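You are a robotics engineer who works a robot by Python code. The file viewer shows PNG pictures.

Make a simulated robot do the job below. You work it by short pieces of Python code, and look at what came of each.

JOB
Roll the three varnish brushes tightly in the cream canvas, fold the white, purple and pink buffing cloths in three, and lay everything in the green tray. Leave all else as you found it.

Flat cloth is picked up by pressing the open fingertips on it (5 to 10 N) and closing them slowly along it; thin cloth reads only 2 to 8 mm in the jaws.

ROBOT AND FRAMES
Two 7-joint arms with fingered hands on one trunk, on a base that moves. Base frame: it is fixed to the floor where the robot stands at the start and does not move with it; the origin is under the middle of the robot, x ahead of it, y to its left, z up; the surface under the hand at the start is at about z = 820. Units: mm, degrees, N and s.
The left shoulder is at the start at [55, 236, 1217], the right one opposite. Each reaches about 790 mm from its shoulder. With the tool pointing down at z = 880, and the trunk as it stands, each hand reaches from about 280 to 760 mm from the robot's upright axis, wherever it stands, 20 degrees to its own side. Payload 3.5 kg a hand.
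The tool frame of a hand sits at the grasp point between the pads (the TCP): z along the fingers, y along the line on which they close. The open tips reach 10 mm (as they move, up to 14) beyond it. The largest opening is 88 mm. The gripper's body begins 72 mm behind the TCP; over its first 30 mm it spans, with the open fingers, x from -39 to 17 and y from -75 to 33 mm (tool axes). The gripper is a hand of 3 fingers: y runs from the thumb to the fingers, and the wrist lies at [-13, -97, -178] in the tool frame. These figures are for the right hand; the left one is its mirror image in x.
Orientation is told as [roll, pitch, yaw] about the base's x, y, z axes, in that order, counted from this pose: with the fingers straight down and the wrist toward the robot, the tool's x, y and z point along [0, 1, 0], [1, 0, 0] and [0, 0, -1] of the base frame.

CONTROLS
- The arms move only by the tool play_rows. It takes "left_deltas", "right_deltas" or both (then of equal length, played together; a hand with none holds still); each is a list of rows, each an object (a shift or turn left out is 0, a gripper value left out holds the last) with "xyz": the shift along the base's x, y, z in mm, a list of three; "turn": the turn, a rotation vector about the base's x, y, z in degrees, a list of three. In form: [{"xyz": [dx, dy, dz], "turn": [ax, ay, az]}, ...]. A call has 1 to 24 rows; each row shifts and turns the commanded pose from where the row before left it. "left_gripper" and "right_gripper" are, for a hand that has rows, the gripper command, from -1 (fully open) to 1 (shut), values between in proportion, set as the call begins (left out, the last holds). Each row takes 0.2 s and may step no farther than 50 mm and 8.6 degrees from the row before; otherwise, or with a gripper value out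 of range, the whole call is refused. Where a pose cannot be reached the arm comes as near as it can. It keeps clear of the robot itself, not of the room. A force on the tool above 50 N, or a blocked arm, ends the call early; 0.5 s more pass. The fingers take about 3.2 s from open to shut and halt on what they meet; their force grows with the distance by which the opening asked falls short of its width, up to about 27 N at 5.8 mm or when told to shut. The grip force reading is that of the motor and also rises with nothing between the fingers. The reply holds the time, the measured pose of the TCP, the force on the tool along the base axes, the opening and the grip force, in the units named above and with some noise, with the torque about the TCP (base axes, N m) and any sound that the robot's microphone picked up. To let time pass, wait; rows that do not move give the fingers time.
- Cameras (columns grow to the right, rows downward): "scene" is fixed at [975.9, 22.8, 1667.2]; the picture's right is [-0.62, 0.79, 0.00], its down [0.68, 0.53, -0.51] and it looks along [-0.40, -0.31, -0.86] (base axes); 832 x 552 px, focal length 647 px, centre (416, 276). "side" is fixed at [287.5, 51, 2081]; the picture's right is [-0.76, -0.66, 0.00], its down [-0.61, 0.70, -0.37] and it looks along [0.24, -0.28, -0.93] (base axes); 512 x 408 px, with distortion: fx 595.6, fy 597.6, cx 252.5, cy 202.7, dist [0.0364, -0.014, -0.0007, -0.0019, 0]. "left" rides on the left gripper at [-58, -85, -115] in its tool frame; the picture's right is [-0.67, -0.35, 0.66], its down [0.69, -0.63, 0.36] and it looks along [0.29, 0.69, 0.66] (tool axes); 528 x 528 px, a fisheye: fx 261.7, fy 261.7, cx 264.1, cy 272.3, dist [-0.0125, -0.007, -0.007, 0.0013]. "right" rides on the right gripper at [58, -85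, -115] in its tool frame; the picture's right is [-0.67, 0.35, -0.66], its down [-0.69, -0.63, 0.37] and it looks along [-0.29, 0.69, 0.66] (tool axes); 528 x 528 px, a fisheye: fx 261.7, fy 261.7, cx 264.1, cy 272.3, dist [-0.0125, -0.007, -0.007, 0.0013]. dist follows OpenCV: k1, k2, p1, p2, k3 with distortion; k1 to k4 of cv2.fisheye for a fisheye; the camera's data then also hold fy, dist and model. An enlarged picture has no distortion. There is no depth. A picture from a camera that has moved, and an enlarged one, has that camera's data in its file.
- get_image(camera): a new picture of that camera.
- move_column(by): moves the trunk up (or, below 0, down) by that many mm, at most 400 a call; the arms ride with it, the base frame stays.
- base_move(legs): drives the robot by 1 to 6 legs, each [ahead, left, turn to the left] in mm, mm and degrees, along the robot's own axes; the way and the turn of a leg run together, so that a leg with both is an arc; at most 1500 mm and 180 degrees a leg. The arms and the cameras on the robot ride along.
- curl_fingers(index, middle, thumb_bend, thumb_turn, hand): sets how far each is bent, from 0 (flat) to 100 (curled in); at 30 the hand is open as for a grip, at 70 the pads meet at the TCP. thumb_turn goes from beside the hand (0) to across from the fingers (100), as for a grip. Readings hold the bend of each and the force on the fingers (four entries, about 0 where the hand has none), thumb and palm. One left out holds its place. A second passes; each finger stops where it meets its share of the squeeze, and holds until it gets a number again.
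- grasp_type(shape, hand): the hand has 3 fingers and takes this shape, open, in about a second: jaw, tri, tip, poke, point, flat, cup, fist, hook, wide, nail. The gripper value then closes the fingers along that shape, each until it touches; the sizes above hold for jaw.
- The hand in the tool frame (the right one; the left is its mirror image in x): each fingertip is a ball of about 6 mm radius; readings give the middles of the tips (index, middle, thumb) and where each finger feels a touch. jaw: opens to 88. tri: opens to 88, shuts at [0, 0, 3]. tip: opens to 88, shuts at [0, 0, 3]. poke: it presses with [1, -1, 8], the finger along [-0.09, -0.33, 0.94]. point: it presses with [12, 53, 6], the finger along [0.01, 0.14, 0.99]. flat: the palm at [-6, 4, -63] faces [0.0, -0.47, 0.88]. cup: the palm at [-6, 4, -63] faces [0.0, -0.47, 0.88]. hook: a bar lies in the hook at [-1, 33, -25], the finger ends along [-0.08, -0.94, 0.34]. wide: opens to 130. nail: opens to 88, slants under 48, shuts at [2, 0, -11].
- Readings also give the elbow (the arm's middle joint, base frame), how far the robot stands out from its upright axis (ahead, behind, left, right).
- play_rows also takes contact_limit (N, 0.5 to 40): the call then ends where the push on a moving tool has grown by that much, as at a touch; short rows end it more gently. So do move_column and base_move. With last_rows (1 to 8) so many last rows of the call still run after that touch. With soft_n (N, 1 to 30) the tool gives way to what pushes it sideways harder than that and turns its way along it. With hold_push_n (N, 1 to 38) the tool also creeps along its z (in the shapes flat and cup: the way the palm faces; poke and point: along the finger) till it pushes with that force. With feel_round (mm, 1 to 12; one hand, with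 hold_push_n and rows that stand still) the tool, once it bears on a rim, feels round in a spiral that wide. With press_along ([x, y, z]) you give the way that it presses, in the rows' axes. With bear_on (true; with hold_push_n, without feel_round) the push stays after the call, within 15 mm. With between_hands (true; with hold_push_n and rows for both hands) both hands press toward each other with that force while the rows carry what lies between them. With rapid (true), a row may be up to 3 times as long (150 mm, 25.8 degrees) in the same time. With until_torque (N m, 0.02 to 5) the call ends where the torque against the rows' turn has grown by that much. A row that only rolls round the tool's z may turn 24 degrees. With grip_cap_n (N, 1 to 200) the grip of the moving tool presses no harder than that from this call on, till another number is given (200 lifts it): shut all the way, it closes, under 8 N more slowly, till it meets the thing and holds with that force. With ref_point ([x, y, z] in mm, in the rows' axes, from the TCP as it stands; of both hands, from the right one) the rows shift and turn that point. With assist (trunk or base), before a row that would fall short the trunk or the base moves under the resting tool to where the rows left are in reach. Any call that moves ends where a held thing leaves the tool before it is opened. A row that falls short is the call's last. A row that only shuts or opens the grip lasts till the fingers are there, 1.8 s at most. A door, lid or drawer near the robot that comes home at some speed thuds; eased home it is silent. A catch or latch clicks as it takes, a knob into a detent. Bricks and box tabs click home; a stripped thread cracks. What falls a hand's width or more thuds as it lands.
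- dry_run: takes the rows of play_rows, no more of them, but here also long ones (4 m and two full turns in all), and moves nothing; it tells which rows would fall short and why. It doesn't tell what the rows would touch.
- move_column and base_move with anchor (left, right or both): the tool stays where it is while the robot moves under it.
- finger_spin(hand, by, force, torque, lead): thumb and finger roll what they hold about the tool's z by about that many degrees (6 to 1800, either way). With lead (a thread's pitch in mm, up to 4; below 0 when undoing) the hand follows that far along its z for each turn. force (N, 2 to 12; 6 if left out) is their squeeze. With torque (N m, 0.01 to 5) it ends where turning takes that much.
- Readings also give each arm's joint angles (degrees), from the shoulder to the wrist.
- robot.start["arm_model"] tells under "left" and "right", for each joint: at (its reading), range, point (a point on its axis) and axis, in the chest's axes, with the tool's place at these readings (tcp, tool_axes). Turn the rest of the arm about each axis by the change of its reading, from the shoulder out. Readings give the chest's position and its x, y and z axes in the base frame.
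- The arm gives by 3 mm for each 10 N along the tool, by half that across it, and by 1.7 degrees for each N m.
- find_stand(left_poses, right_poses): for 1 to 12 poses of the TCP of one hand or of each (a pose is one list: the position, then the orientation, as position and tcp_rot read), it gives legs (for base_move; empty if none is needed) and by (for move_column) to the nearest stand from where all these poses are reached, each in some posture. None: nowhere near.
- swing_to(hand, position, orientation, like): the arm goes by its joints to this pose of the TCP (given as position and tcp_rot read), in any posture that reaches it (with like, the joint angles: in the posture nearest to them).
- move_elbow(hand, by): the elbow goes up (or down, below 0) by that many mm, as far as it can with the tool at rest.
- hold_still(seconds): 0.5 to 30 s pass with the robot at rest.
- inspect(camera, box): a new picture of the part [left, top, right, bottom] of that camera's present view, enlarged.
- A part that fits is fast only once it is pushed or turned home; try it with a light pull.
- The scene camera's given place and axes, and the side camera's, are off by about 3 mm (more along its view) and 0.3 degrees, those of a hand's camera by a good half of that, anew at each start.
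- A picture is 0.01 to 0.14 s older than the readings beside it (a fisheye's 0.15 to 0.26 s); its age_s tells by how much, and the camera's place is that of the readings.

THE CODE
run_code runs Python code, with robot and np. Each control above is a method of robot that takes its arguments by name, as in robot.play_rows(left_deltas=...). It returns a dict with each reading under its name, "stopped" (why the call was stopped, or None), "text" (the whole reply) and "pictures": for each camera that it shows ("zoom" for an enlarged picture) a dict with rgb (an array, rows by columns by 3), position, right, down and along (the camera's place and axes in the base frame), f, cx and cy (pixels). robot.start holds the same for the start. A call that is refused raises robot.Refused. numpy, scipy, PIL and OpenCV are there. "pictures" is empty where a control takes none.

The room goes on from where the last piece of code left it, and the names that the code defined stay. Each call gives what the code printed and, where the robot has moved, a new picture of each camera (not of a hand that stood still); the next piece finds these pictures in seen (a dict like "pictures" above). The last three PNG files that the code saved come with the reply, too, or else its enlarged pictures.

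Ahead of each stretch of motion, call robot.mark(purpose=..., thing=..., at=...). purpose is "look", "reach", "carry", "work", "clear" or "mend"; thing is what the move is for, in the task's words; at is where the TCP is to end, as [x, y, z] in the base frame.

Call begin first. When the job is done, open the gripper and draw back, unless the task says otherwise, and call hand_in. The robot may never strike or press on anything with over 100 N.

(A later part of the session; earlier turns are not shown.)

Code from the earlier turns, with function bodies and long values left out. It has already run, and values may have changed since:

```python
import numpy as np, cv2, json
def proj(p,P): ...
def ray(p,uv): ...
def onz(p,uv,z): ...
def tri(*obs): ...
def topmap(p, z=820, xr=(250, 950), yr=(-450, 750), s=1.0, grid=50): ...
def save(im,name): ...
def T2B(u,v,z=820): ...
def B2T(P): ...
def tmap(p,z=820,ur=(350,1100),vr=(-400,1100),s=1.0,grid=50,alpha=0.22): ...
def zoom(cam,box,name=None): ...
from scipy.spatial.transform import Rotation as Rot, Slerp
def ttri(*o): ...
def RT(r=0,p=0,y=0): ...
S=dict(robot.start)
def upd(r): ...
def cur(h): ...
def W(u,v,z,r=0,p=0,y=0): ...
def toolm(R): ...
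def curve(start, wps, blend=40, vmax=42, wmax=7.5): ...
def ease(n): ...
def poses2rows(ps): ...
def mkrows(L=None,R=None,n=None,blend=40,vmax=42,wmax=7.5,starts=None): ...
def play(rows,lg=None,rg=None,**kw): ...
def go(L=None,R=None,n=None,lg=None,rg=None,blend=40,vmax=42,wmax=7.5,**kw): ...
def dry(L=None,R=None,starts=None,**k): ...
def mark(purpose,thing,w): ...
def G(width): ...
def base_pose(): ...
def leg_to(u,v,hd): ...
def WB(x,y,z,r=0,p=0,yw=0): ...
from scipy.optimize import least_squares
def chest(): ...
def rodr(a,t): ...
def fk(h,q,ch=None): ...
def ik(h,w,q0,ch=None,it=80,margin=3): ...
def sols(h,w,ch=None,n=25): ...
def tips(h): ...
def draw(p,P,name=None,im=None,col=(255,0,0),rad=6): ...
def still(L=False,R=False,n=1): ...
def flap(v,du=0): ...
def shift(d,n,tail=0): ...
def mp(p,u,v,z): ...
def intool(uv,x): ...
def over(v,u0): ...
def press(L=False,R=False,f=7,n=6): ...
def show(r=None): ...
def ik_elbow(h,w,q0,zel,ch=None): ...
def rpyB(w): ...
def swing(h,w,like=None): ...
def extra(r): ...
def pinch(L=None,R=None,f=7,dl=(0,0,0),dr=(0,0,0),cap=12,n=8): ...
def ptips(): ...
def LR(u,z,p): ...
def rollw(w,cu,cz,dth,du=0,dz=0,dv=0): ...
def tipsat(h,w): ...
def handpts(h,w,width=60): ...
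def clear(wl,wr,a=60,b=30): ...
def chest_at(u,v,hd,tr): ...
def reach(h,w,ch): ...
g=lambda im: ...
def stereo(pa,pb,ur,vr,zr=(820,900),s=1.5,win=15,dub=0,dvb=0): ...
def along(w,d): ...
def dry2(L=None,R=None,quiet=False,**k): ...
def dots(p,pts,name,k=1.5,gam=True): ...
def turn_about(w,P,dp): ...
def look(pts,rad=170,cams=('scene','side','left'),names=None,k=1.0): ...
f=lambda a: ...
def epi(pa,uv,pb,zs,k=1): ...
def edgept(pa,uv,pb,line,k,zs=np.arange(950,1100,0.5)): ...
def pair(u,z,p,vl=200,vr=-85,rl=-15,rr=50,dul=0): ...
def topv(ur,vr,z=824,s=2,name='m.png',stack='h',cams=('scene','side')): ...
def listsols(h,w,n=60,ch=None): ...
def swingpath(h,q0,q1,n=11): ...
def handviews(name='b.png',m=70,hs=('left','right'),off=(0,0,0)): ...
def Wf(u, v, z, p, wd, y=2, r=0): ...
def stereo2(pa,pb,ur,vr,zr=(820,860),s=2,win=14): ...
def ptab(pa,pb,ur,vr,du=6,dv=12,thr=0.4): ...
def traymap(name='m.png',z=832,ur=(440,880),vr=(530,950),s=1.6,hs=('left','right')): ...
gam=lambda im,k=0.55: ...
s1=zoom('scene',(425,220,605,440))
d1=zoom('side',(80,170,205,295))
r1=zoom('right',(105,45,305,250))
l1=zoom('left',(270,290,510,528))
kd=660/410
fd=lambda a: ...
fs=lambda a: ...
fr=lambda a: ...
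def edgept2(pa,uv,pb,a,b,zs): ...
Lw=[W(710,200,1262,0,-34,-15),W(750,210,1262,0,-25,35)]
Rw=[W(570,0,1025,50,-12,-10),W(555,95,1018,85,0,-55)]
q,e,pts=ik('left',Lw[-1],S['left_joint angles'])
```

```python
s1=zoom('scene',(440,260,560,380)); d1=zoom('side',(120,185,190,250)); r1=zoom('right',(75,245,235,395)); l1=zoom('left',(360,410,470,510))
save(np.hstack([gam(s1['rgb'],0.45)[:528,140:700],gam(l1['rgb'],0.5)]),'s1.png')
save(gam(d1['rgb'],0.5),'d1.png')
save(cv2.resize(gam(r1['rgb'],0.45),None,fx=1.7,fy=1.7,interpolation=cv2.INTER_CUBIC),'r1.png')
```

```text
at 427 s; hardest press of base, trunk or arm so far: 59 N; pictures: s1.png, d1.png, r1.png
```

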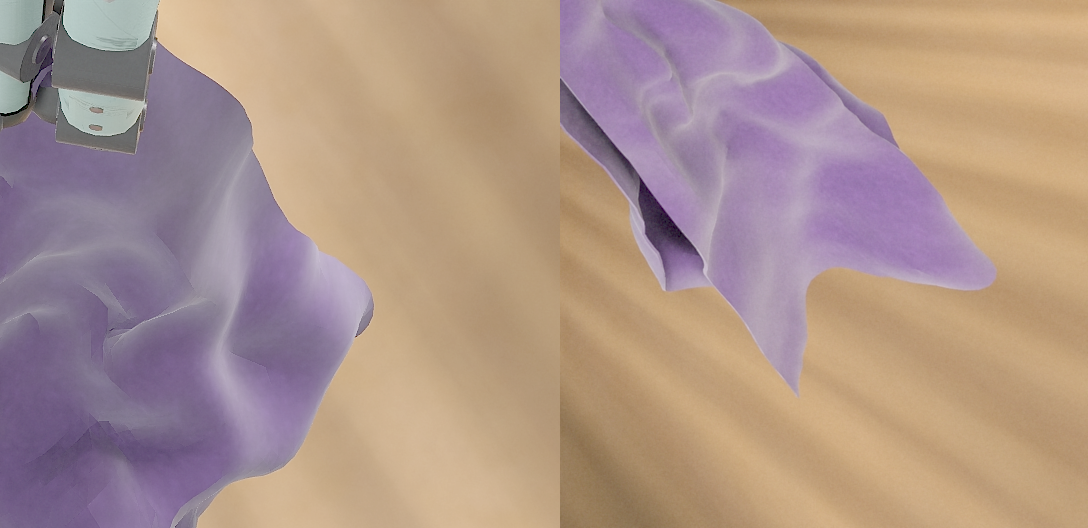

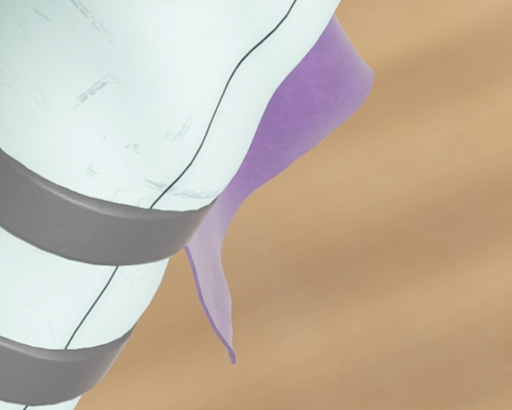

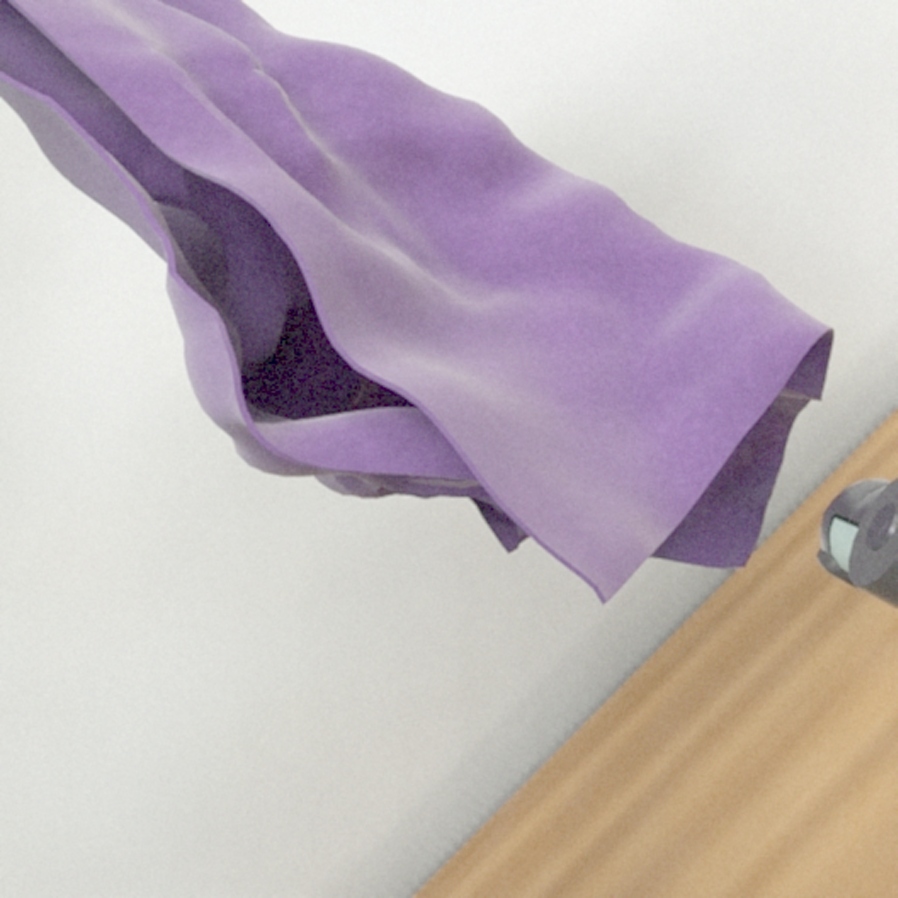

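```python
D,e=ttri((r1,fr((606,602))),(l1,(238,397)),(d1,(234,363))); print('D1',D,e, ttri((r1,fr((606,602))),(l1,(238,397))))
zs=np.arange(940,1150,0.5)
E=[edgept(r1,fr(uv),l1,[(238,397),(147,275)],1,zs) for uv in [(560,562),(500,508),(455,445)]]; print(E)
B_=[edgept(r1,fr(uv),l1,[(238,397),(247,290)],1,zs) for uv in [(630,580),(660,548),(700,500)]]; print(B_)
print(ttri((r1,fr((830,331))),(l1,(436,272)),(d1,(374,75))))
e1=E[1]-D; e2=B_[1]-D; n=np.cross(e1,e2); print(e1,e2,n/np.linalg.norm(n),np.degrees(np.arccos(e1@e2/np.linalg.norm(e1)/np.linalg.norm(e2))))
```

```text
D1 [ 642.9  183.2 1001.4] [1.3, 2.7, 1.7] (array([ 642.7,  184.1, 1000.9]), [1.9, 1.9])
[array([ 644.2,  182.1, 1014. ]), array([ 649.7,  182.8, 1030.5]), array([ 653. ,  179.6, 1046.5])]
[array([661.6, 181.8, 993. ]), array([681. , 177.6, 986. ]), array([713.6, 169.7, 975.5])]
(array([718.5, 108.8, 983.7]), [0.6, 2.4, 2.6])
[ 6.8 -0.4 29.1] [ 38.1  -5.6 -15.4] [ 0.13801527  0.9902547  -0.01863924] 98.66855452065214
at 427 s; hardest press of base, trunk or arm so far: 59 N; pictures: none, as the robot has not moved
```

```python
gD=W(665,181,1009,85,0,-68); Rw=[along(gD,(0,0,-55)),gD]
if dry2(None,Rw,n=10,blend=30):
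    mark('reach','purple buffing cloth',gD)
    r=go(R=Rw,n=10,blend=30); show(r)
    pr=robot.get_image(camera='right')['pictures']['right']; c=proj(pr,cur('right')[0])
    r1=zoom('right',(c[0]-70,c[1]-70,c[0]+70,c[1]+70)); l1=zoom('left',(360,420,470,528)); d1=zoom('side',(120,195,190,260))
    save(np.hstack([gam(r1['rgb'],0.5),gam(l1['rgb'],0.5)]),'r1.png'); save(gam(d1['rgb'],0.5),'d1.png')
```

```text
10 rows: every row is in reach
left T [ 750.3  210.8 1262.5] rpy [  0.3 -25.2  34.7] F [-1.   2.2  0.3] w 0.0 gf 11.6 elb [ 504.  334. 1212.]
right T [ 665.   180.7 1008.3] rpy [ 84.8   0.2 -68. ] F [-0.8  0.9 -1.2] w 43.3 gf 0.0 elb [329. -38. 932.]
at 430 s; hardest press of base, trunk or arm so far: 59 N; pictures: scene, right, side, r1.png, d1.png
```

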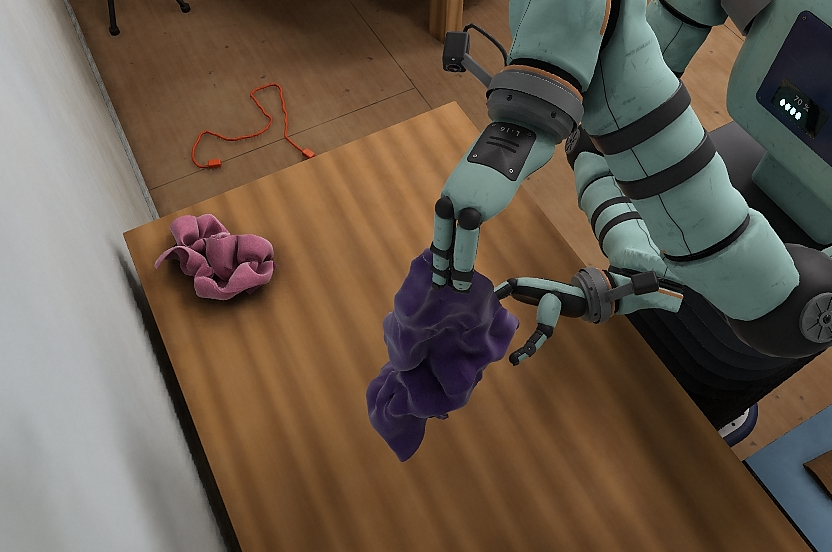

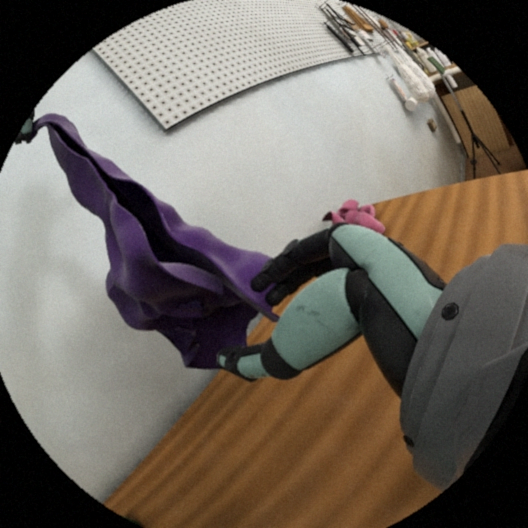

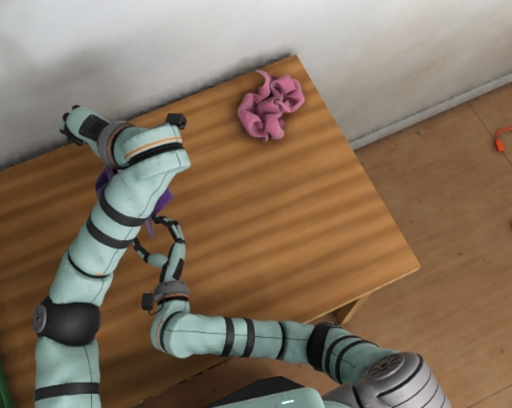

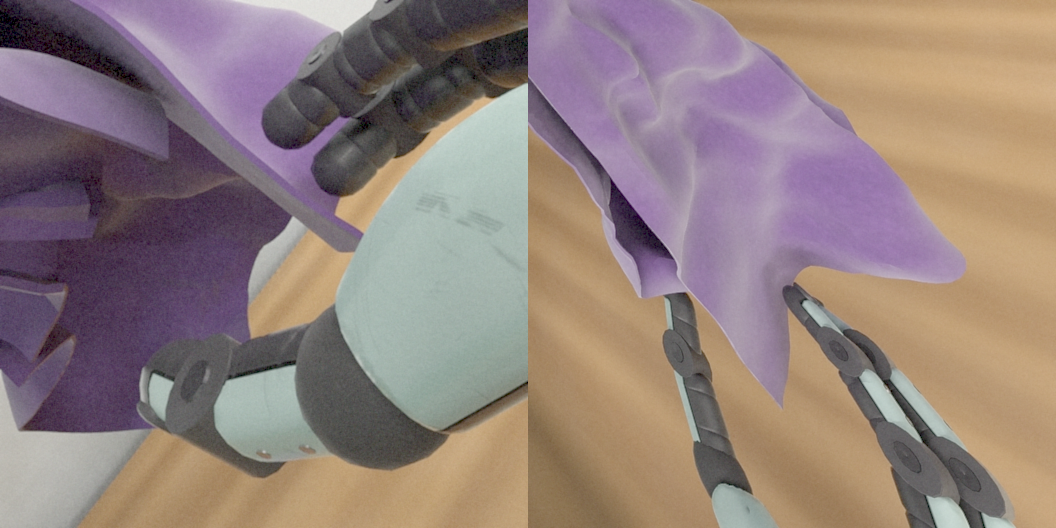

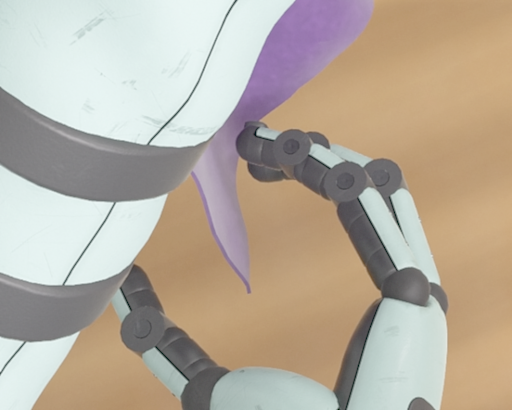

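```python
r=play(still(R=True,n=8),rg=1,grip_cap_n=12); show(r); print(S['right_fingertips'])
r1=zoom('right',(c[0]-70,c[1]-70,c[0]+70,c[1]+70)); l1=zoom('left',(360,420,470,528))
save(np.hstack([gam(r1['rgb'],0.5),gam(l1['rgb'],0.5)]),'r1.png')
print(np.linalg.norm(cur('left')[0]-cur('right')[0]))
```

```text
left T [ 750.2  210.7 1262.5] rpy [  0.3 -25.2  34.7] F [-1.2  2.4  0.1] w 0.0 gf 12.1 elb [ 504.  334. 1212.]
right T [ 664.9  180.6 1008.3] rpy [ 84.9   0.2 -68. ] F [-0.7  0.8 -1.1] w 0.0 gf 11.9 elb [329. -38. 932.]
[[7.0, -1.3, 2.7], [-9.2, 1.8, 4.1], [-0.6, -7.6, 3.3]]
269.80246477747386
at 435 s; hardest press of base, trunk or arm so far: 59 N; pictures: scene, right, side, r1.png
```

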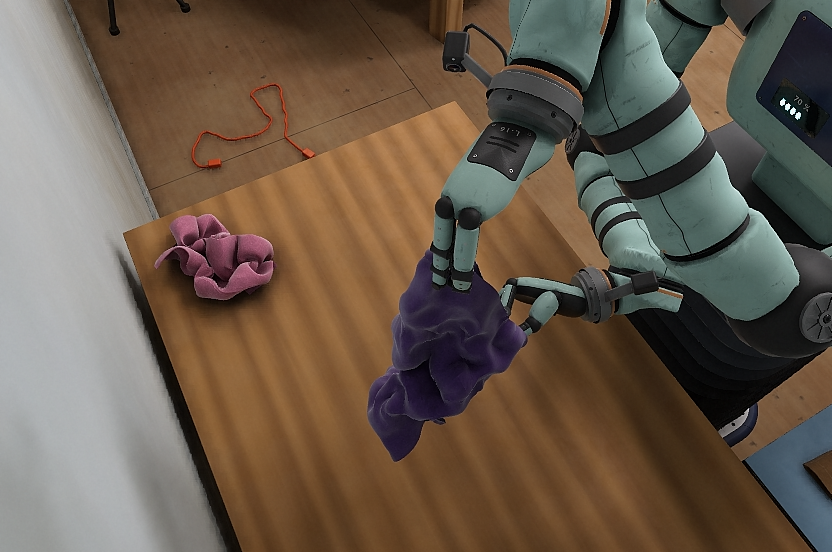

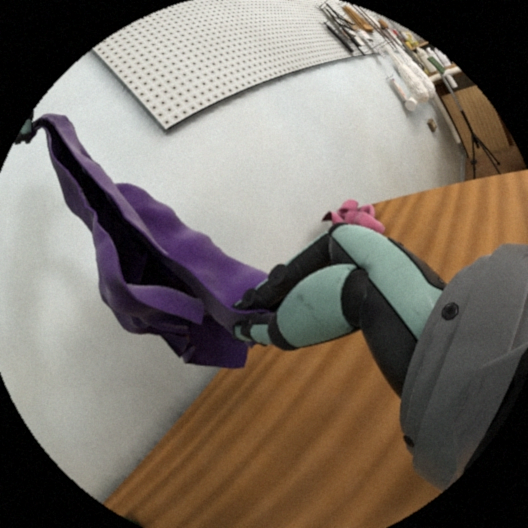

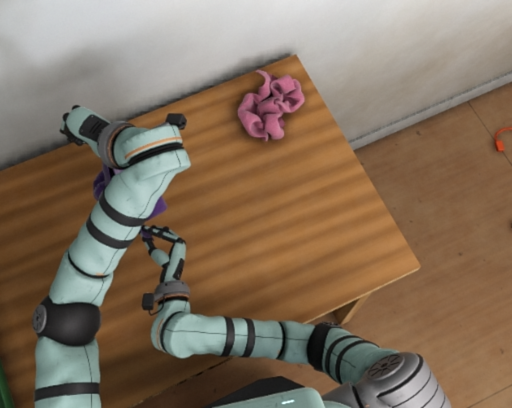

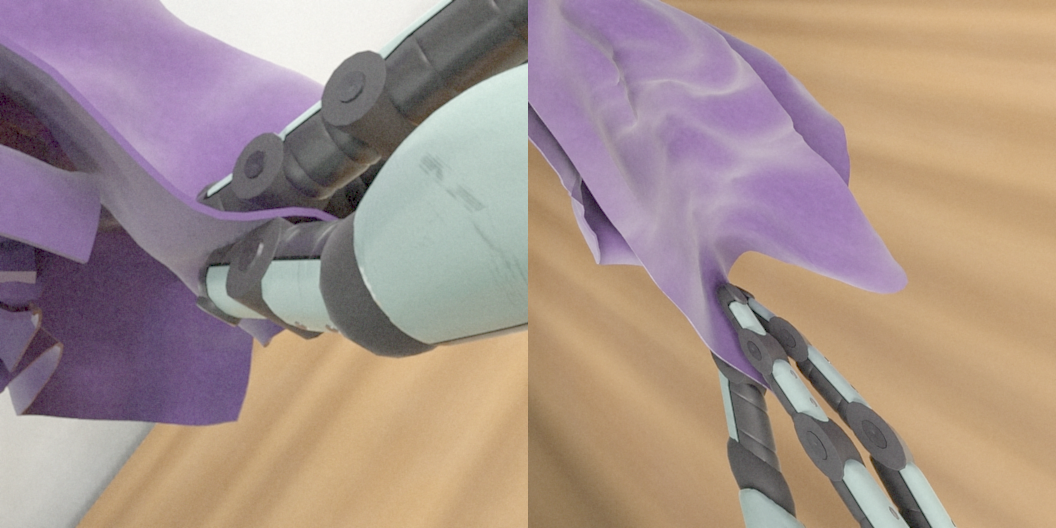

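```python
Lw=[W(770,235,1232,-5,-20,17),W(790,250,1190,-10,-15,0)]; Rw=[W(700,70,1080,55,-8,-30),W(790,-23,1190,15,-15,0)]
rows=mkrows(Lw,Rw,n=17,blend=100)
def dists(rows):
    a=cur('left')[0]+np.cumsum([x['xyz'] for x in rows['left_deltas']],0); b=cur('right')[0]+np.cumsum([x['xyz'] for x in rows['right_deltas']],0); return np.linalg.norm(a-b,axis=1).round()
print(dists(rows))
if dry2(Lw,Rw,n=17,blend=100):
    mark('work','purple buffing cloth',Lw[-1])
    r=play(rows); show(r); print(S['left_joint angles'],S['right_joint angles'])
```

```text
[264. 255. 247. 241. 236. 233. 230. 228. 227. 228. 229. 233. 239. 247.
 258. 268. 273.]
17 rows: right hand would fall short: row 13, 14, 15, 16, 17 (row 13: joint 5, 7 at its end (1 is at the shoulder); short by 21.0 mm and 6.0 degrees; another posture of the arm reaches the last pose; with assist the robot looks for a place from which the rows are in reach)
at 435 s; hardest press of base, trunk or arm so far: 59 N; pictures: scene, side
```

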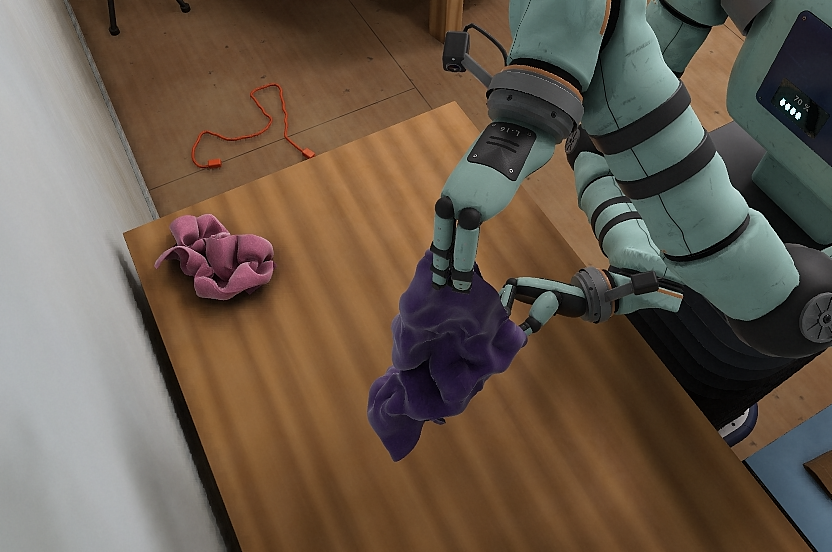

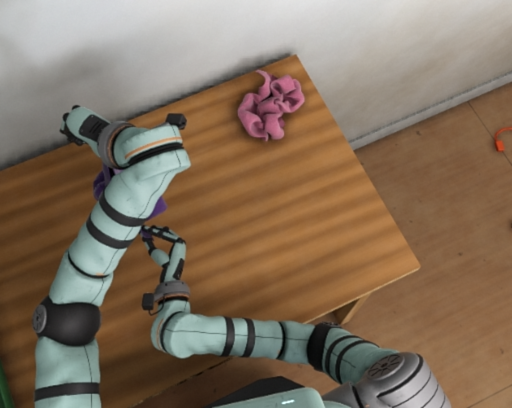

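```python
q0=np.array(S['right_joint angles']); print(q0)
w1=W(765,-40,1205,15,-15,0); listsols('right',w1)
def swingchk(h,q0,q1,other):
    out=[]
    for t in np.linspace(0,1,11):
        p,T,pts,_=fk(h,np.array(q0)*(1-t)+np.array(q1)*t); print('  ',B2T(p).round(),B2T(T[:,2]).round(2),B2T(T[:,1]).round(2),'d',round(np.linalg.norm(p-other)),'elb',B2T(pts[3]).round())
q1,e=ik_elbow('right',w1,np.array([70,40,-50,80,80,-110,90.]),1180); print(q1.round(),e)
swingchk('right',q0,q1,cur('left')[0])
```

```text
[ 27.5   3.6 -50.  102.5  89.5  97.4 -55.6]
   [ 143   64 -144   96  108  -18   60] [ 375. -194. 1438.]
   [ 128   73 -120   96   97  -34   69] [ 381. -237. 1392.]
   [ 79  70 -49  96  89 -72  71] [ 415. -270. 1253.]
   [ 64  52 -18  95  83 -97  69] [ 447. -233. 1164.]
   [  64   19   16   95   68 -128   59] [ 485.  -98. 1093.]
   [  77   -5   45   96   38 -133   32] [ 491.   29. 1125.]
   [  90  -14   65   97   16 -125   11] [ 483.   83. 1172.]
   [ 100  -17   80   97    3 -116   -2] [ 476.  107. 1211.]
   [143   1 144  96 -51 -67 -51] [ 420.   88. 1411.]
   [ 143   64 -144   96  -81   18 -129] [ 374. -195. 1438.]
   [ 121   75 -109   97 -105   40 -131] [ 384. -249. 1371.]
   [ 109   77  -93   97 -112   48 -134] [ 391. -261. 1342.]
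   [  86   73  -59   96 -125   65 -144] [ 409. -272. 1276.]
   [  72   64  -36   96 -139   81 -155] [ 427. -262. 1218.]
   [ 63  22  13  95 161 126 151] [ 482. -113. 1095.]
   [ 68   7  28  96 137 134 130] [ 491.  -38. 1097.]
   [ 76  -4  43  96 122 134 115] [ 491.   23. 1121.]
   [118 -16 104  97 100 101  96] [ 459.  126. 1281.]
   [142   0 143  96  93  68  92] [ 421.   91. 1407.]
[ 66.  56. -23.  95.  85. -92.  70.] 8.381412668909469e-05
   [ 663.  182. 1010.] [ 0.92  0.37 -0.09] [ 0.37 -0.93 -0.  ] d 269 elb [330. -37. 932.]
   [ 689.  183. 1073.] [0.86 0.5  0.14] [ 0.47 -0.86  0.19] d 201 elb [353. -62. 944.]
   [ 699.  195. 1124.] [0.71 0.66 0.25] [ 0.55 -0.74  0.4 ] d 148 elb [375. -86. 959.]
   [ 700.  211. 1158.] [0.52 0.82 0.24] [ 0.6  -0.55  0.58] d 116 elb [ 395. -110.  979.]
   [ 699.  222. 1173.] [0.35 0.93 0.11] [ 0.63 -0.32  0.71] d 104 elb [ 412. -132. 1002.]
   [ 701.  222. 1173.] [ 0.22  0.97 -0.1 ] [ 0.65 -0.07  0.75] d 103 elb [ 427. -154. 1028.]
   [ 711.  206. 1165.] [ 0.15  0.93 -0.34] [0.69 0.15 0.71] d 105 elb [ 438. -174. 1056.]
   [ 726.  170. 1158.] [ 0.13  0.82 -0.56] [0.75 0.28 0.59] d 115 elb [ 445. -194. 1086.]
   [ 745.  115. 1159.] [ 0.16  0.65 -0.74] [0.84 0.31 0.45] d 141 elb [ 448. -212. 1117.]
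   [ 760.   44. 1174.] [ 0.2   0.46 -0.86] [0.92 0.21 0.32] d 190 elb [ 446. -228. 1149.]
   [ 765.  -40. 1205.] [ 0.25  0.26 -0.93] [0.97 0.   0.26] d 258 elb [ 441. -244. 1180.]
at 435 s; hardest press of base, trunk or arm so far: 59 N; pictures: none, as the robot has not moved
```

```python
def wristpath(h,q0,q1,posf,n):
    out=[]; q=np.array(q0,float); qs=[]
    for t in ease(n):
        qr=np.array(q0)*(1-t)+np.array(q1)*t; P=posf(t)
        def res(x):
            p,T,pts,_=fk(h,np.r_[x,qr[4:]]); return np.r_[p-P,0.15*(x-qr[:4])]
        x=least_squares(res,q[:4]).x; q=np.r_[x,qr[4:]]; p,T,pts,_=fk(h,q); qs.append(q)
        out.append((P,Rot.from_matrix(T@toolm(Rot.identity()).T)))
    return out,np.array(qs)
w1=W(790,-23,1190,15,-15,0); q1,e=ik_elbow('right',w1,np.array([66,56,-23,95,85,-92,70.]),1170)
fR,cR=curve(cur('right'),[W(705,60,1080,55,-8,-30),w1],100,42,7.5)
path,qs=wristpath('right',q0,q1,lambda t:fR(t*cR)[0],24); path[0]=cur('right'); path[-1]=w1
print(len(path)); print(qs[::4].round())
rr_=poses2rows(path); print(max(np.linalg.norm(x['turn']) for x in rr_))
for w in path[::3]: print(B2T(w[0]).round(),B2T(toolm(w[1])[:,2]).round(2),B2T(toolm(w[1])[:,1]).round(2))
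rows=mkrows(Lw,None,n=24,blend=100); rows['right_deltas']=rr_; print(dists(rows))
print(robot.dry_run(**rows)['text'])
```

```text
25
[[ 28.   4. -50. 102.  90.  97. -56.]
 [ 23.  16. -46. 104.  88.  68. -36.]
 [ 23.  31. -37. 106.  86.  35. -15.]
 [ 29.  46. -28. 106.  84.   2.   7.]
 [ 42.  56. -25. 104.  83. -31.  29.]
 [ 56.  56. -25.  98.  81. -64.  50.]
 [ 67.  51. -24.  90.  80. -90.  67.]]
6.826412015318514
[ 665.  181. 1008.] [ 0.92  0.37 -0.09] [ 0.37 -0.93 -0.  ]
[ 674.  154. 1024.] [0.87 0.49 0.06] [ 0.47 -0.86  0.2 ]
[ 684.  123. 1043.] [0.74 0.66 0.11] [ 0.56 -0.7   0.45]
[ 695.   92. 1062.] [ 0.58  0.81 -0.01] [ 0.63 -0.44  0.64]
[ 710.   65. 1084.] [ 0.44  0.85 -0.28] [ 0.68 -0.12  0.73]
[ 728.   39. 1110.] [ 0.36  0.74 -0.57] [0.73 0.15 0.66]
[ 751.   15. 1139.] [ 0.32  0.55 -0.77] [0.82 0.24 0.51]
[ 774.   -7. 1169.] [ 0.29  0.37 -0.88] [0.92 0.15 0.36]
[ 790.  -23. 1190.] [ 0.25  0.26 -0.93] [0.97 0.   0.26]
[266. 259. 253. 248. 244. 240. 238. 236. 234. 233. 232. 232. 232. 233.
 233. 235. 237. 240. 244. 250. 256. 263. 270. 273.]
every row is in reach
left fingertips at the last pose, as now bent (base frame): [[824.0, -93.0, 1188.0], [827.0, -76.0, 1186.0], [821.0, -82.0, 1186.0]]
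right fingertips at the last pose, as now bent (base frame): [[719.0, -328.0, 1189.0], [716.0, -343.0, 1184.0], [711.0, -333.0, 1185.0]]
at 435 s; hardest press of base, trunk or arm so far: 59 N; pictures: scene, side
```

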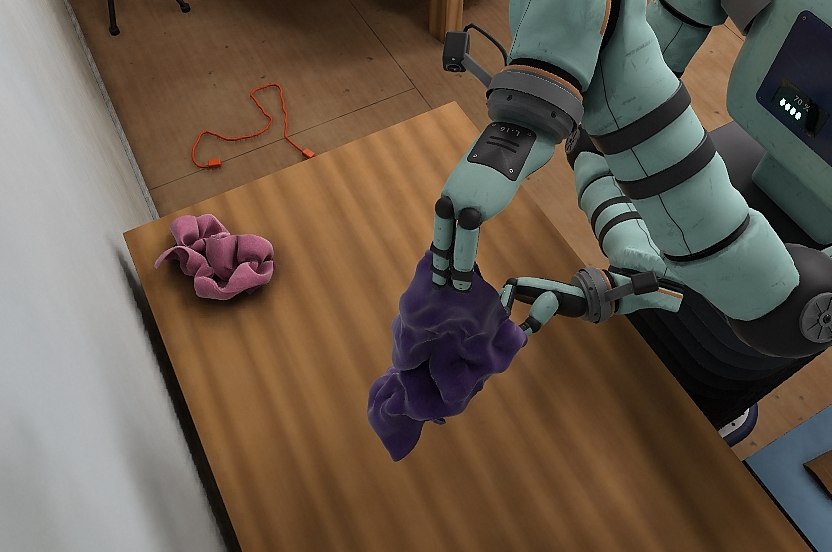

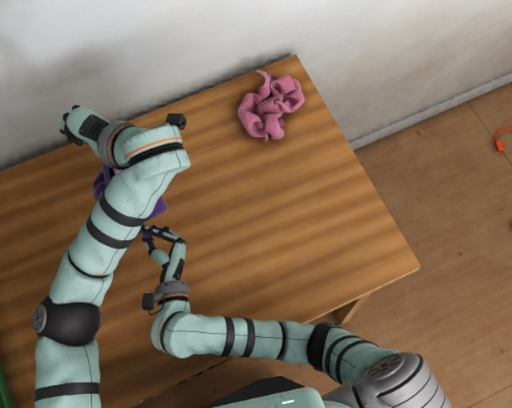

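```python
mark('work','purple buffing cloth',Lw[-1])
r=play(rows); show(r); print(S['left_joint angles'],S['right_joint angles'])
zd=zoom('side',(55,60,255,230)); save(cv2.resize(gam(zd['rgb'],0.55),None,fx=1.8,fy=1.8,interpolation=cv2.INTER_CUBIC),'d1.png')
zl=zoom('left',(270,140,528,460)); zr=zoom('right',(30,220,300,510)); save(np.hstack([gam(zl['rgb'],0.5),gam(zr['rgb'],0.5)]),'b.png')
```

```text
left T [ 790.1  248.7 1189.6] rpy [ -9.9 -14.9  -0.2] F [-0.3  1.  -0.2] w 0.0 gf 12.2 elb [ 507.  478. 1166.]
right T [ 790.7  -23.  1190.2] rpy [ 15.4 -15.    0. ] F [ 2.   1.3 -2.1] w 0.0 gf 11.8 elb [ 397. -169. 1436.]
[76.8, 28.5, -28.5, 86.3, 66.5, -106.5, 82.5] [139.7, 57.8, -144.7, 90.9, 111.0, -13.8, 59.3]
at 442 s; hardest press of base, trunk or arm so far: 59 N; pictures: scene, right, left, side, d1.png, b.png
```

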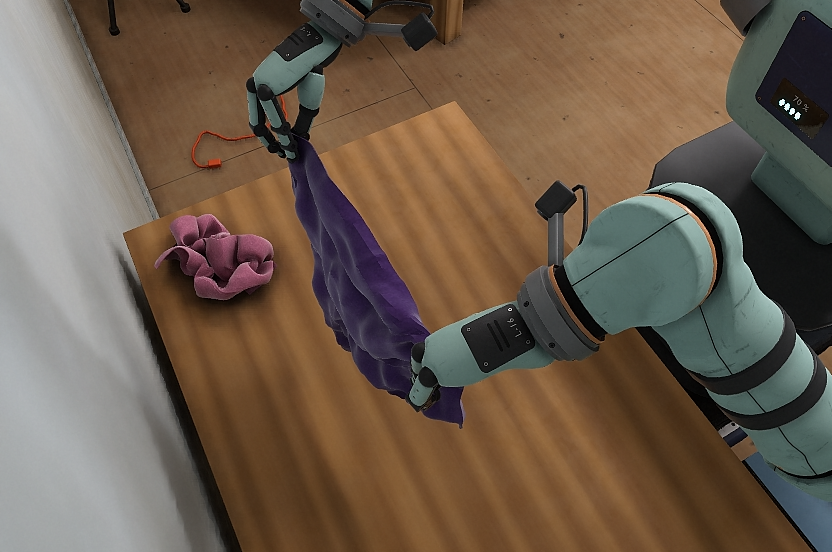

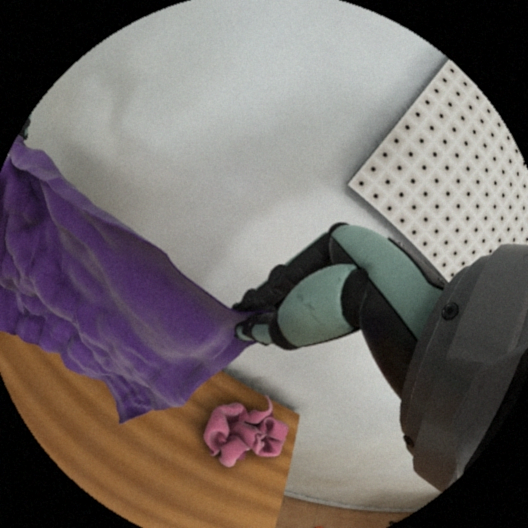

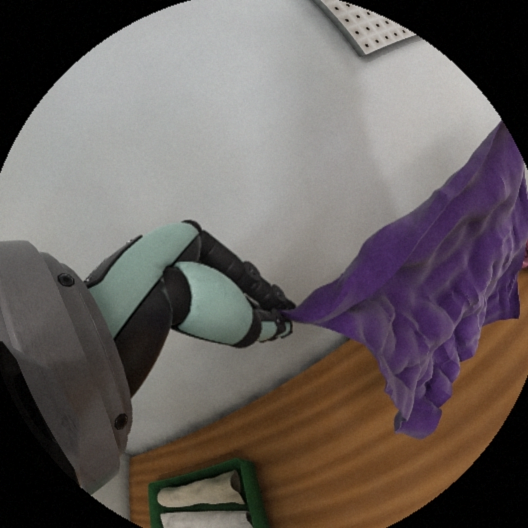

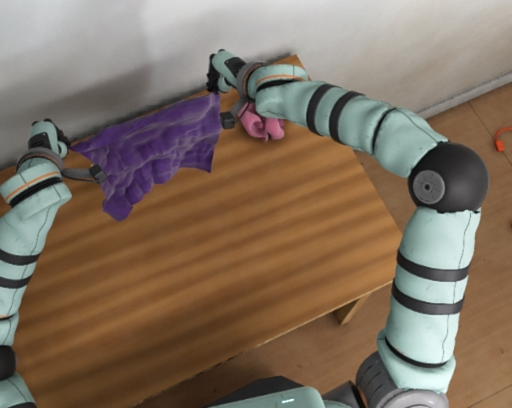

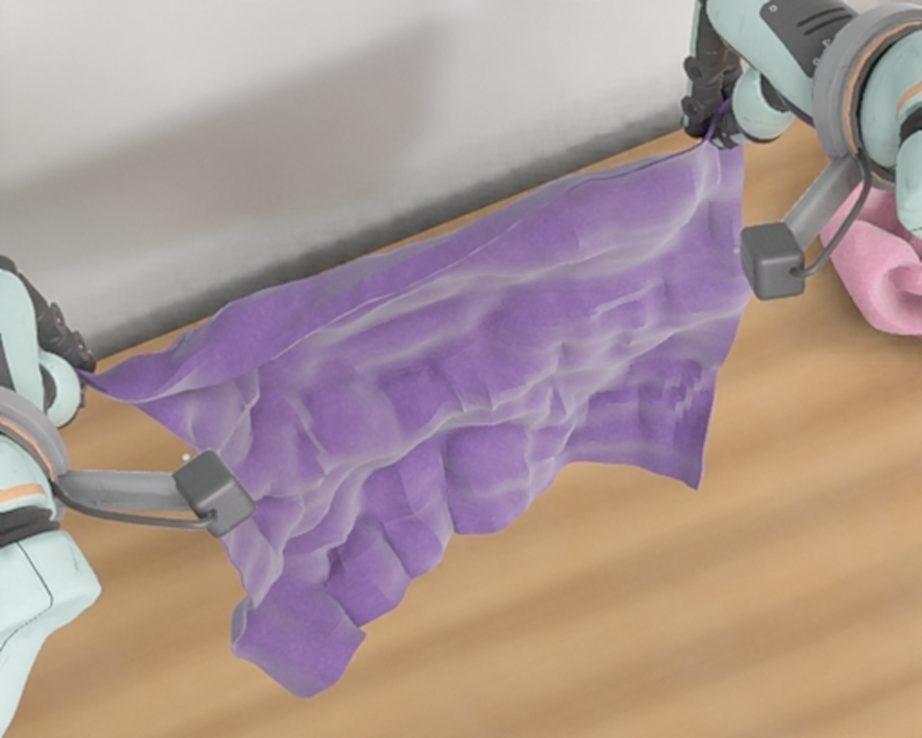

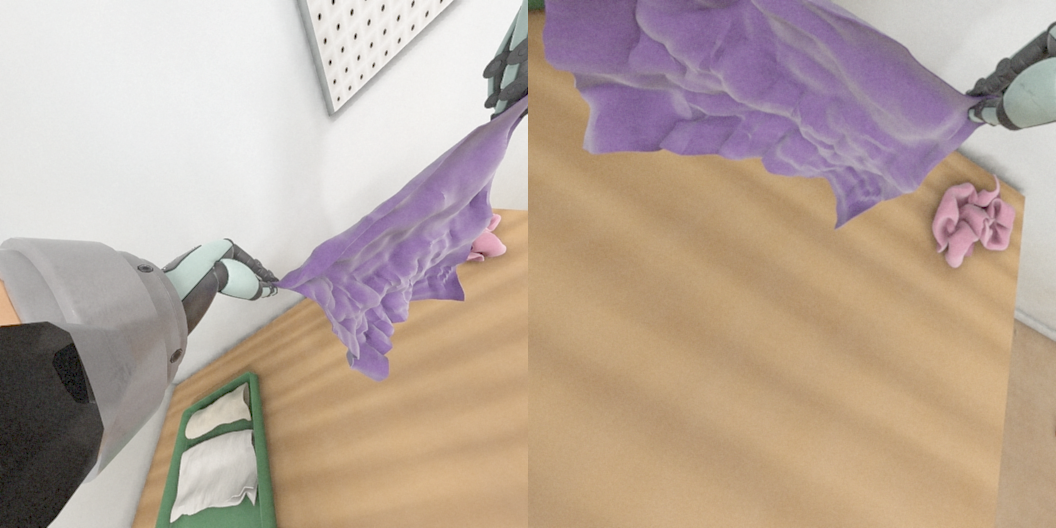

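```python
show()
import inspect as _i
r=robot.get_image(camera='scene'); p=r['pictures']['scene']; save(p['rgb'],'a.png') if False else None
from PIL import Image
Image.fromarray(p['rgb']).save('a.png')
r=robot.get_image(camera='side'); p=r['pictures']['side']; Image.fromarray(p['rgb']).save('b.png')
```

```text
left T [ 790.1  248.7 1189.6] rpy [ -9.9 -14.9  -0.2] F [-0.3  1.  -0.2] w 0.0 gf 12.2 elb [ 507.  478. 1166.]
right T [ 790.7  -23.  1190.2] rpy [ 15.4 -15.    0. ] F [ 2.   1.3 -2.1] w 0.0 gf 11.8 elb [ 397. -169. 1436.]
at 442 s; hardest press of base, trunk or arm so far: 59 N; pictures: a.png, b.png
```

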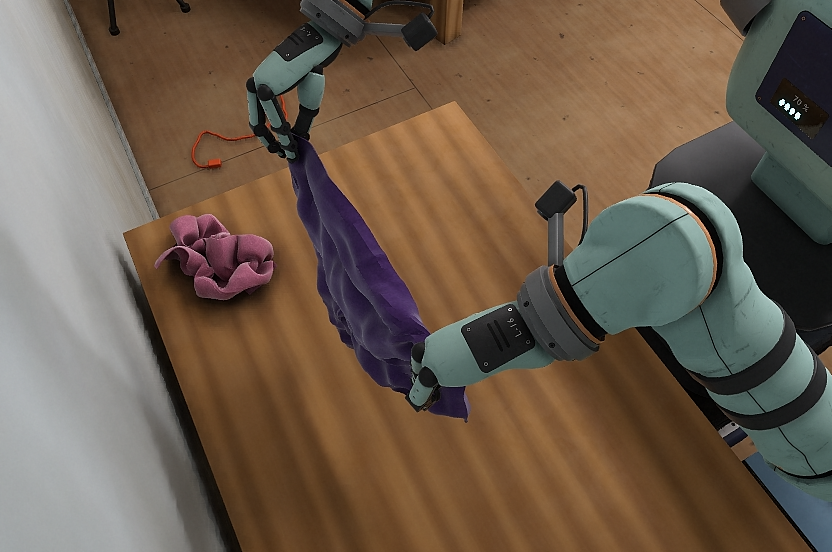

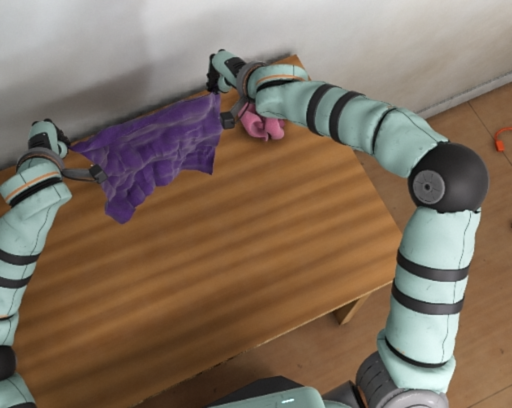

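```python
o=look([(790,250,1190),(790,-23,1190),(790,250,880),(790,-23,880)],rad=50,cams=('scene','side'))
pl=robot.get_image(camera='left')['pictures']['left']; pr=robot.get_image(camera='right')['pictures']['right']
save(np.hstack([g(pl['rgb']),g(pr['rgb'])]),'c.png')
```

```text
at 442 s; hardest press of base, trunk or arm so far: 59 N; pictures: k_scene.png, k_side.png, c.png
```

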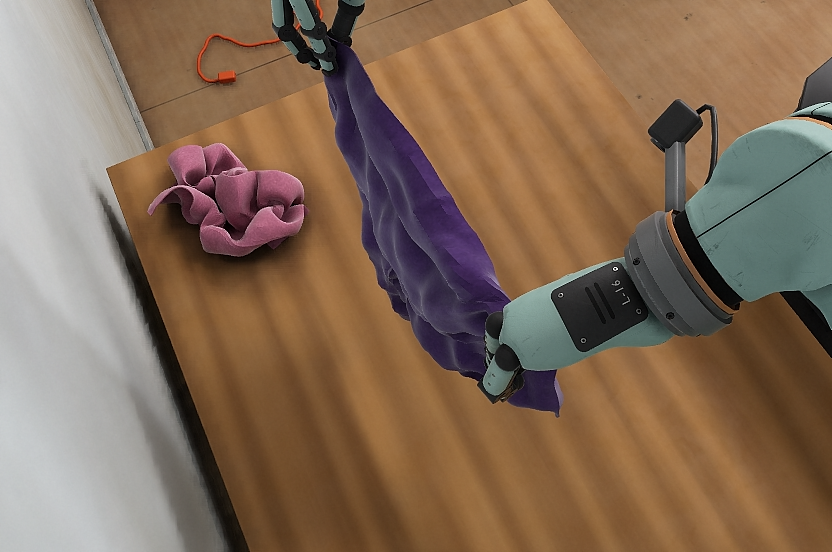

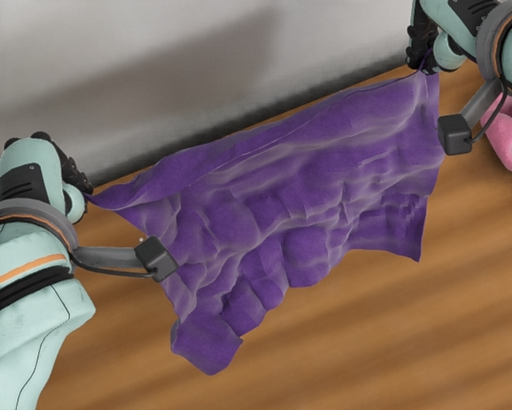

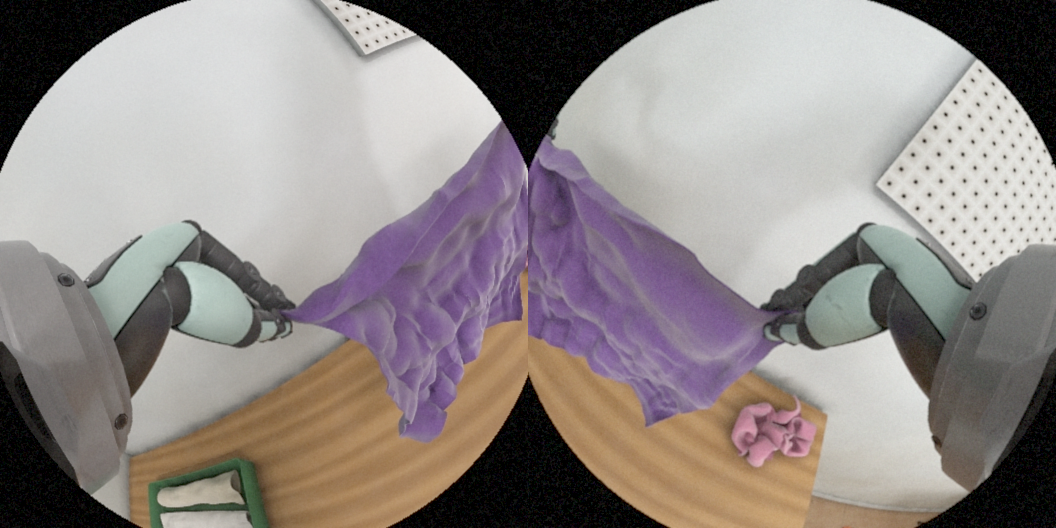

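```python
print(ttri((o['side'],(419,262)),(pr,(118,427))))
print(ttri((o['side'],(419,262)),(pl,(521,319))))
print(ttri((o['side'],(211,374)),(o['scene'],(558,416))))
print(ttri((o['side'],(172,347)),(o['scene'],(558,416))))
print(ttri((o['side'],(172,347)),(pl,(400,433))))
print(ttri((o['side'],(211,374)),(pl,(432,441))))
print(ttri((o['side'],(242,340)),(pl,(446,412))))
zl=zoom('left',(300,250,528,478)); zr=zoom('right',(0,230,260,490))
save(np.hstack([g(zl['rgb']),g(zr['rgb'])]),'c.png')
zs=zoom('side',(80,110,200,230)); save(zs['rgb'],'b.png')
```

```text
(array([753.4,  16.3, 937.1]), [4.6, 4.6])
(array([760.5,   9.9, 915. ]), [0.5, 0.5])
(array([724.8, 225.3, 945.8]), [4.7, 4.7])
(array([ 737.4,  241.4, 1003.8]), [2.9, 2.9])
(array([741.8, 239.7, 997.3]), [0.5, 0.5])
(array([714. , 218. , 976.9]), [1.5, 1.5])
(array([735.2, 185.4, 967.1]), [0.8, 0.8])
at 442 s; hardest press of base, trunk or arm so far: 59 N; pictures: c.png, b.png
```

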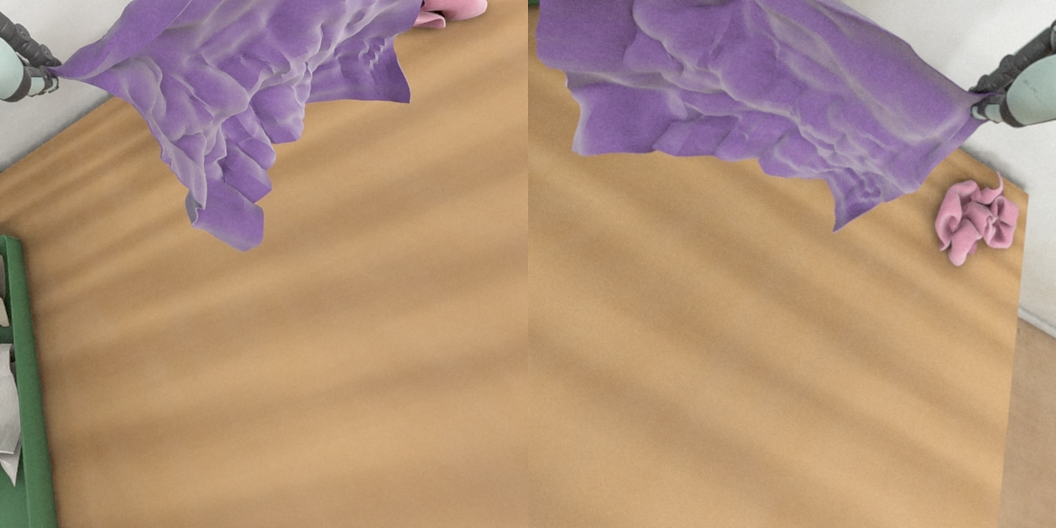

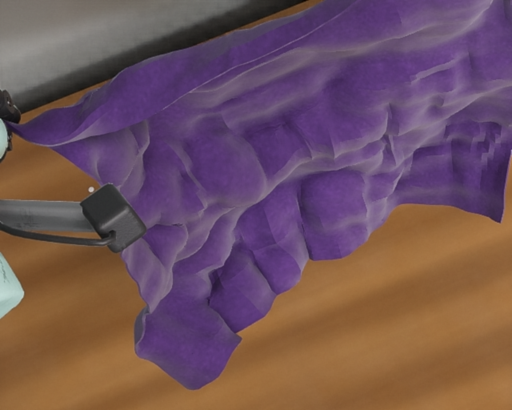

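```python
dry2(W(770,255,1260,-10,-15,0),W(770,-29,1260,15,-15,0))
dry2(W(770,255,1130,-10,-15,0),W(770,-29,1130,15,-15,0))
```

```text
2 rows: every row is in reach
2 rows: every row is in reach
at 442 s; hardest press of base, trunk or arm so far: 59 N; pictures: scene, side
```

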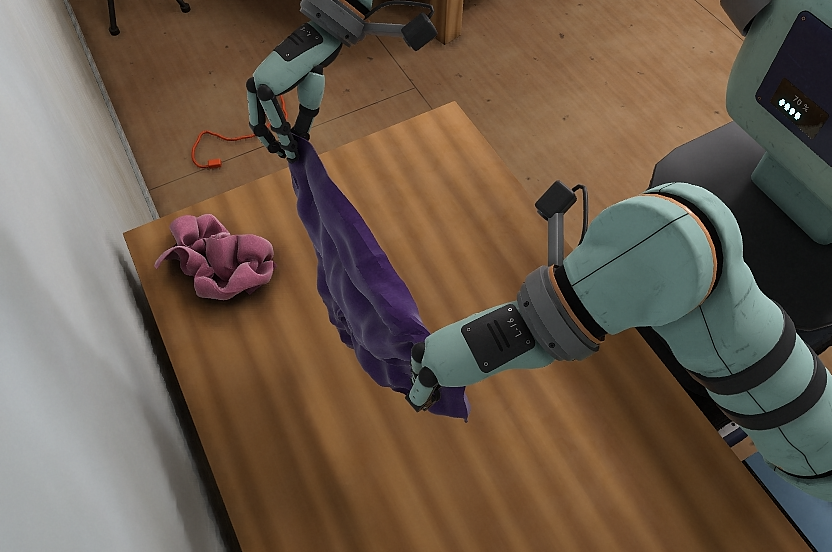

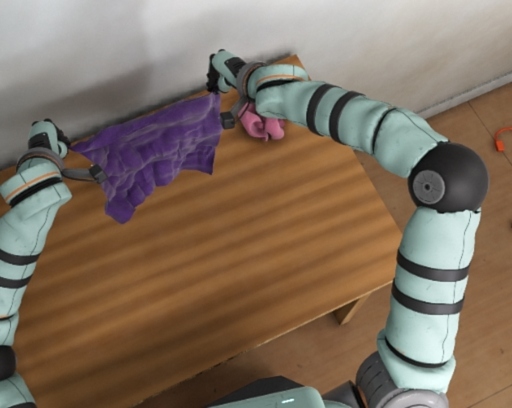

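```python
mark('work','purple cloth',W(790,253,1190))
r=upd(robot.move_elbow(hand='right',by=-200)); print(extra(r)); show(r)
r=go(W(790,253,1260,-10,-15,0),W(790,-27,1260,15,-15,0),n=4); show(r)
rows=[{'xyz':[0,0,z]} for z in (-135,135,-135,65,0,0)]
r=upd(robot.play_rows(left_deltas=rows,right_deltas=rows,rapid=True)); print(extra(r)); show(r)
o=look([(790,250,1190),(790,-23,1190),(790,250,880),(790,-23,880)],rad=50,cams=('scene','side'))
pl=robot.get_image(camera='left')['pictures']['left']; pr=robot.get_image(camera='right')['pictures']['right']
save(np.hstack([g(pl['rgb']),g(pr['rgb'])]),'c.png')
```

```text
[]
left T [ 790.3  248.5 1190.1] rpy [ -9.9 -14.9  -0.2] F [-0.9  1.1 -0.4] w 0.0 gf 11.9 elb [ 507.  478. 1166.]
right T [ 791.2  -23.8 1190. ] rpy [ 15.1 -14.8   0.1] F [ 2.5  2.4 -1.3] w 0.0 gf 12.0 elb [ 438. -251. 1236.]
left T [ 789.4  253.  1260.3] rpy [ -9.9 -14.8  -0.2] F [ 1.  -0.5 -0.6] w 0.0 gf 11.5 elb [ 514.  466. 1214.]
right T [ 790.2  -26.5 1259.6] rpy [ 14.9 -15.2   0.2] F [ 3.3 -0.9 -1.5] w 0.0 gf 11.7 elb [ 443. -239. 1270.]
[]
left T [ 789.8  253.  1189.8] rpy [ -9.9 -14.8  -0.1] F [ 0.9 -1.3  0.2] w 0.0 gf 12.0 elb [ 507.  479. 1162.]
right T [ 789.2  -26.3 1189.7] rpy [ 14.9 -15.2   0.1] F [ 1.4 -0.4 -0.3] w 0.0 gf 11.9 elb [ 436. -254. 1234.]
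at 450 s; hardest press of base, trunk or arm so far: 59 N; pictures: scene, right, left, side, k_scene.png, k_side.png, c.png
```

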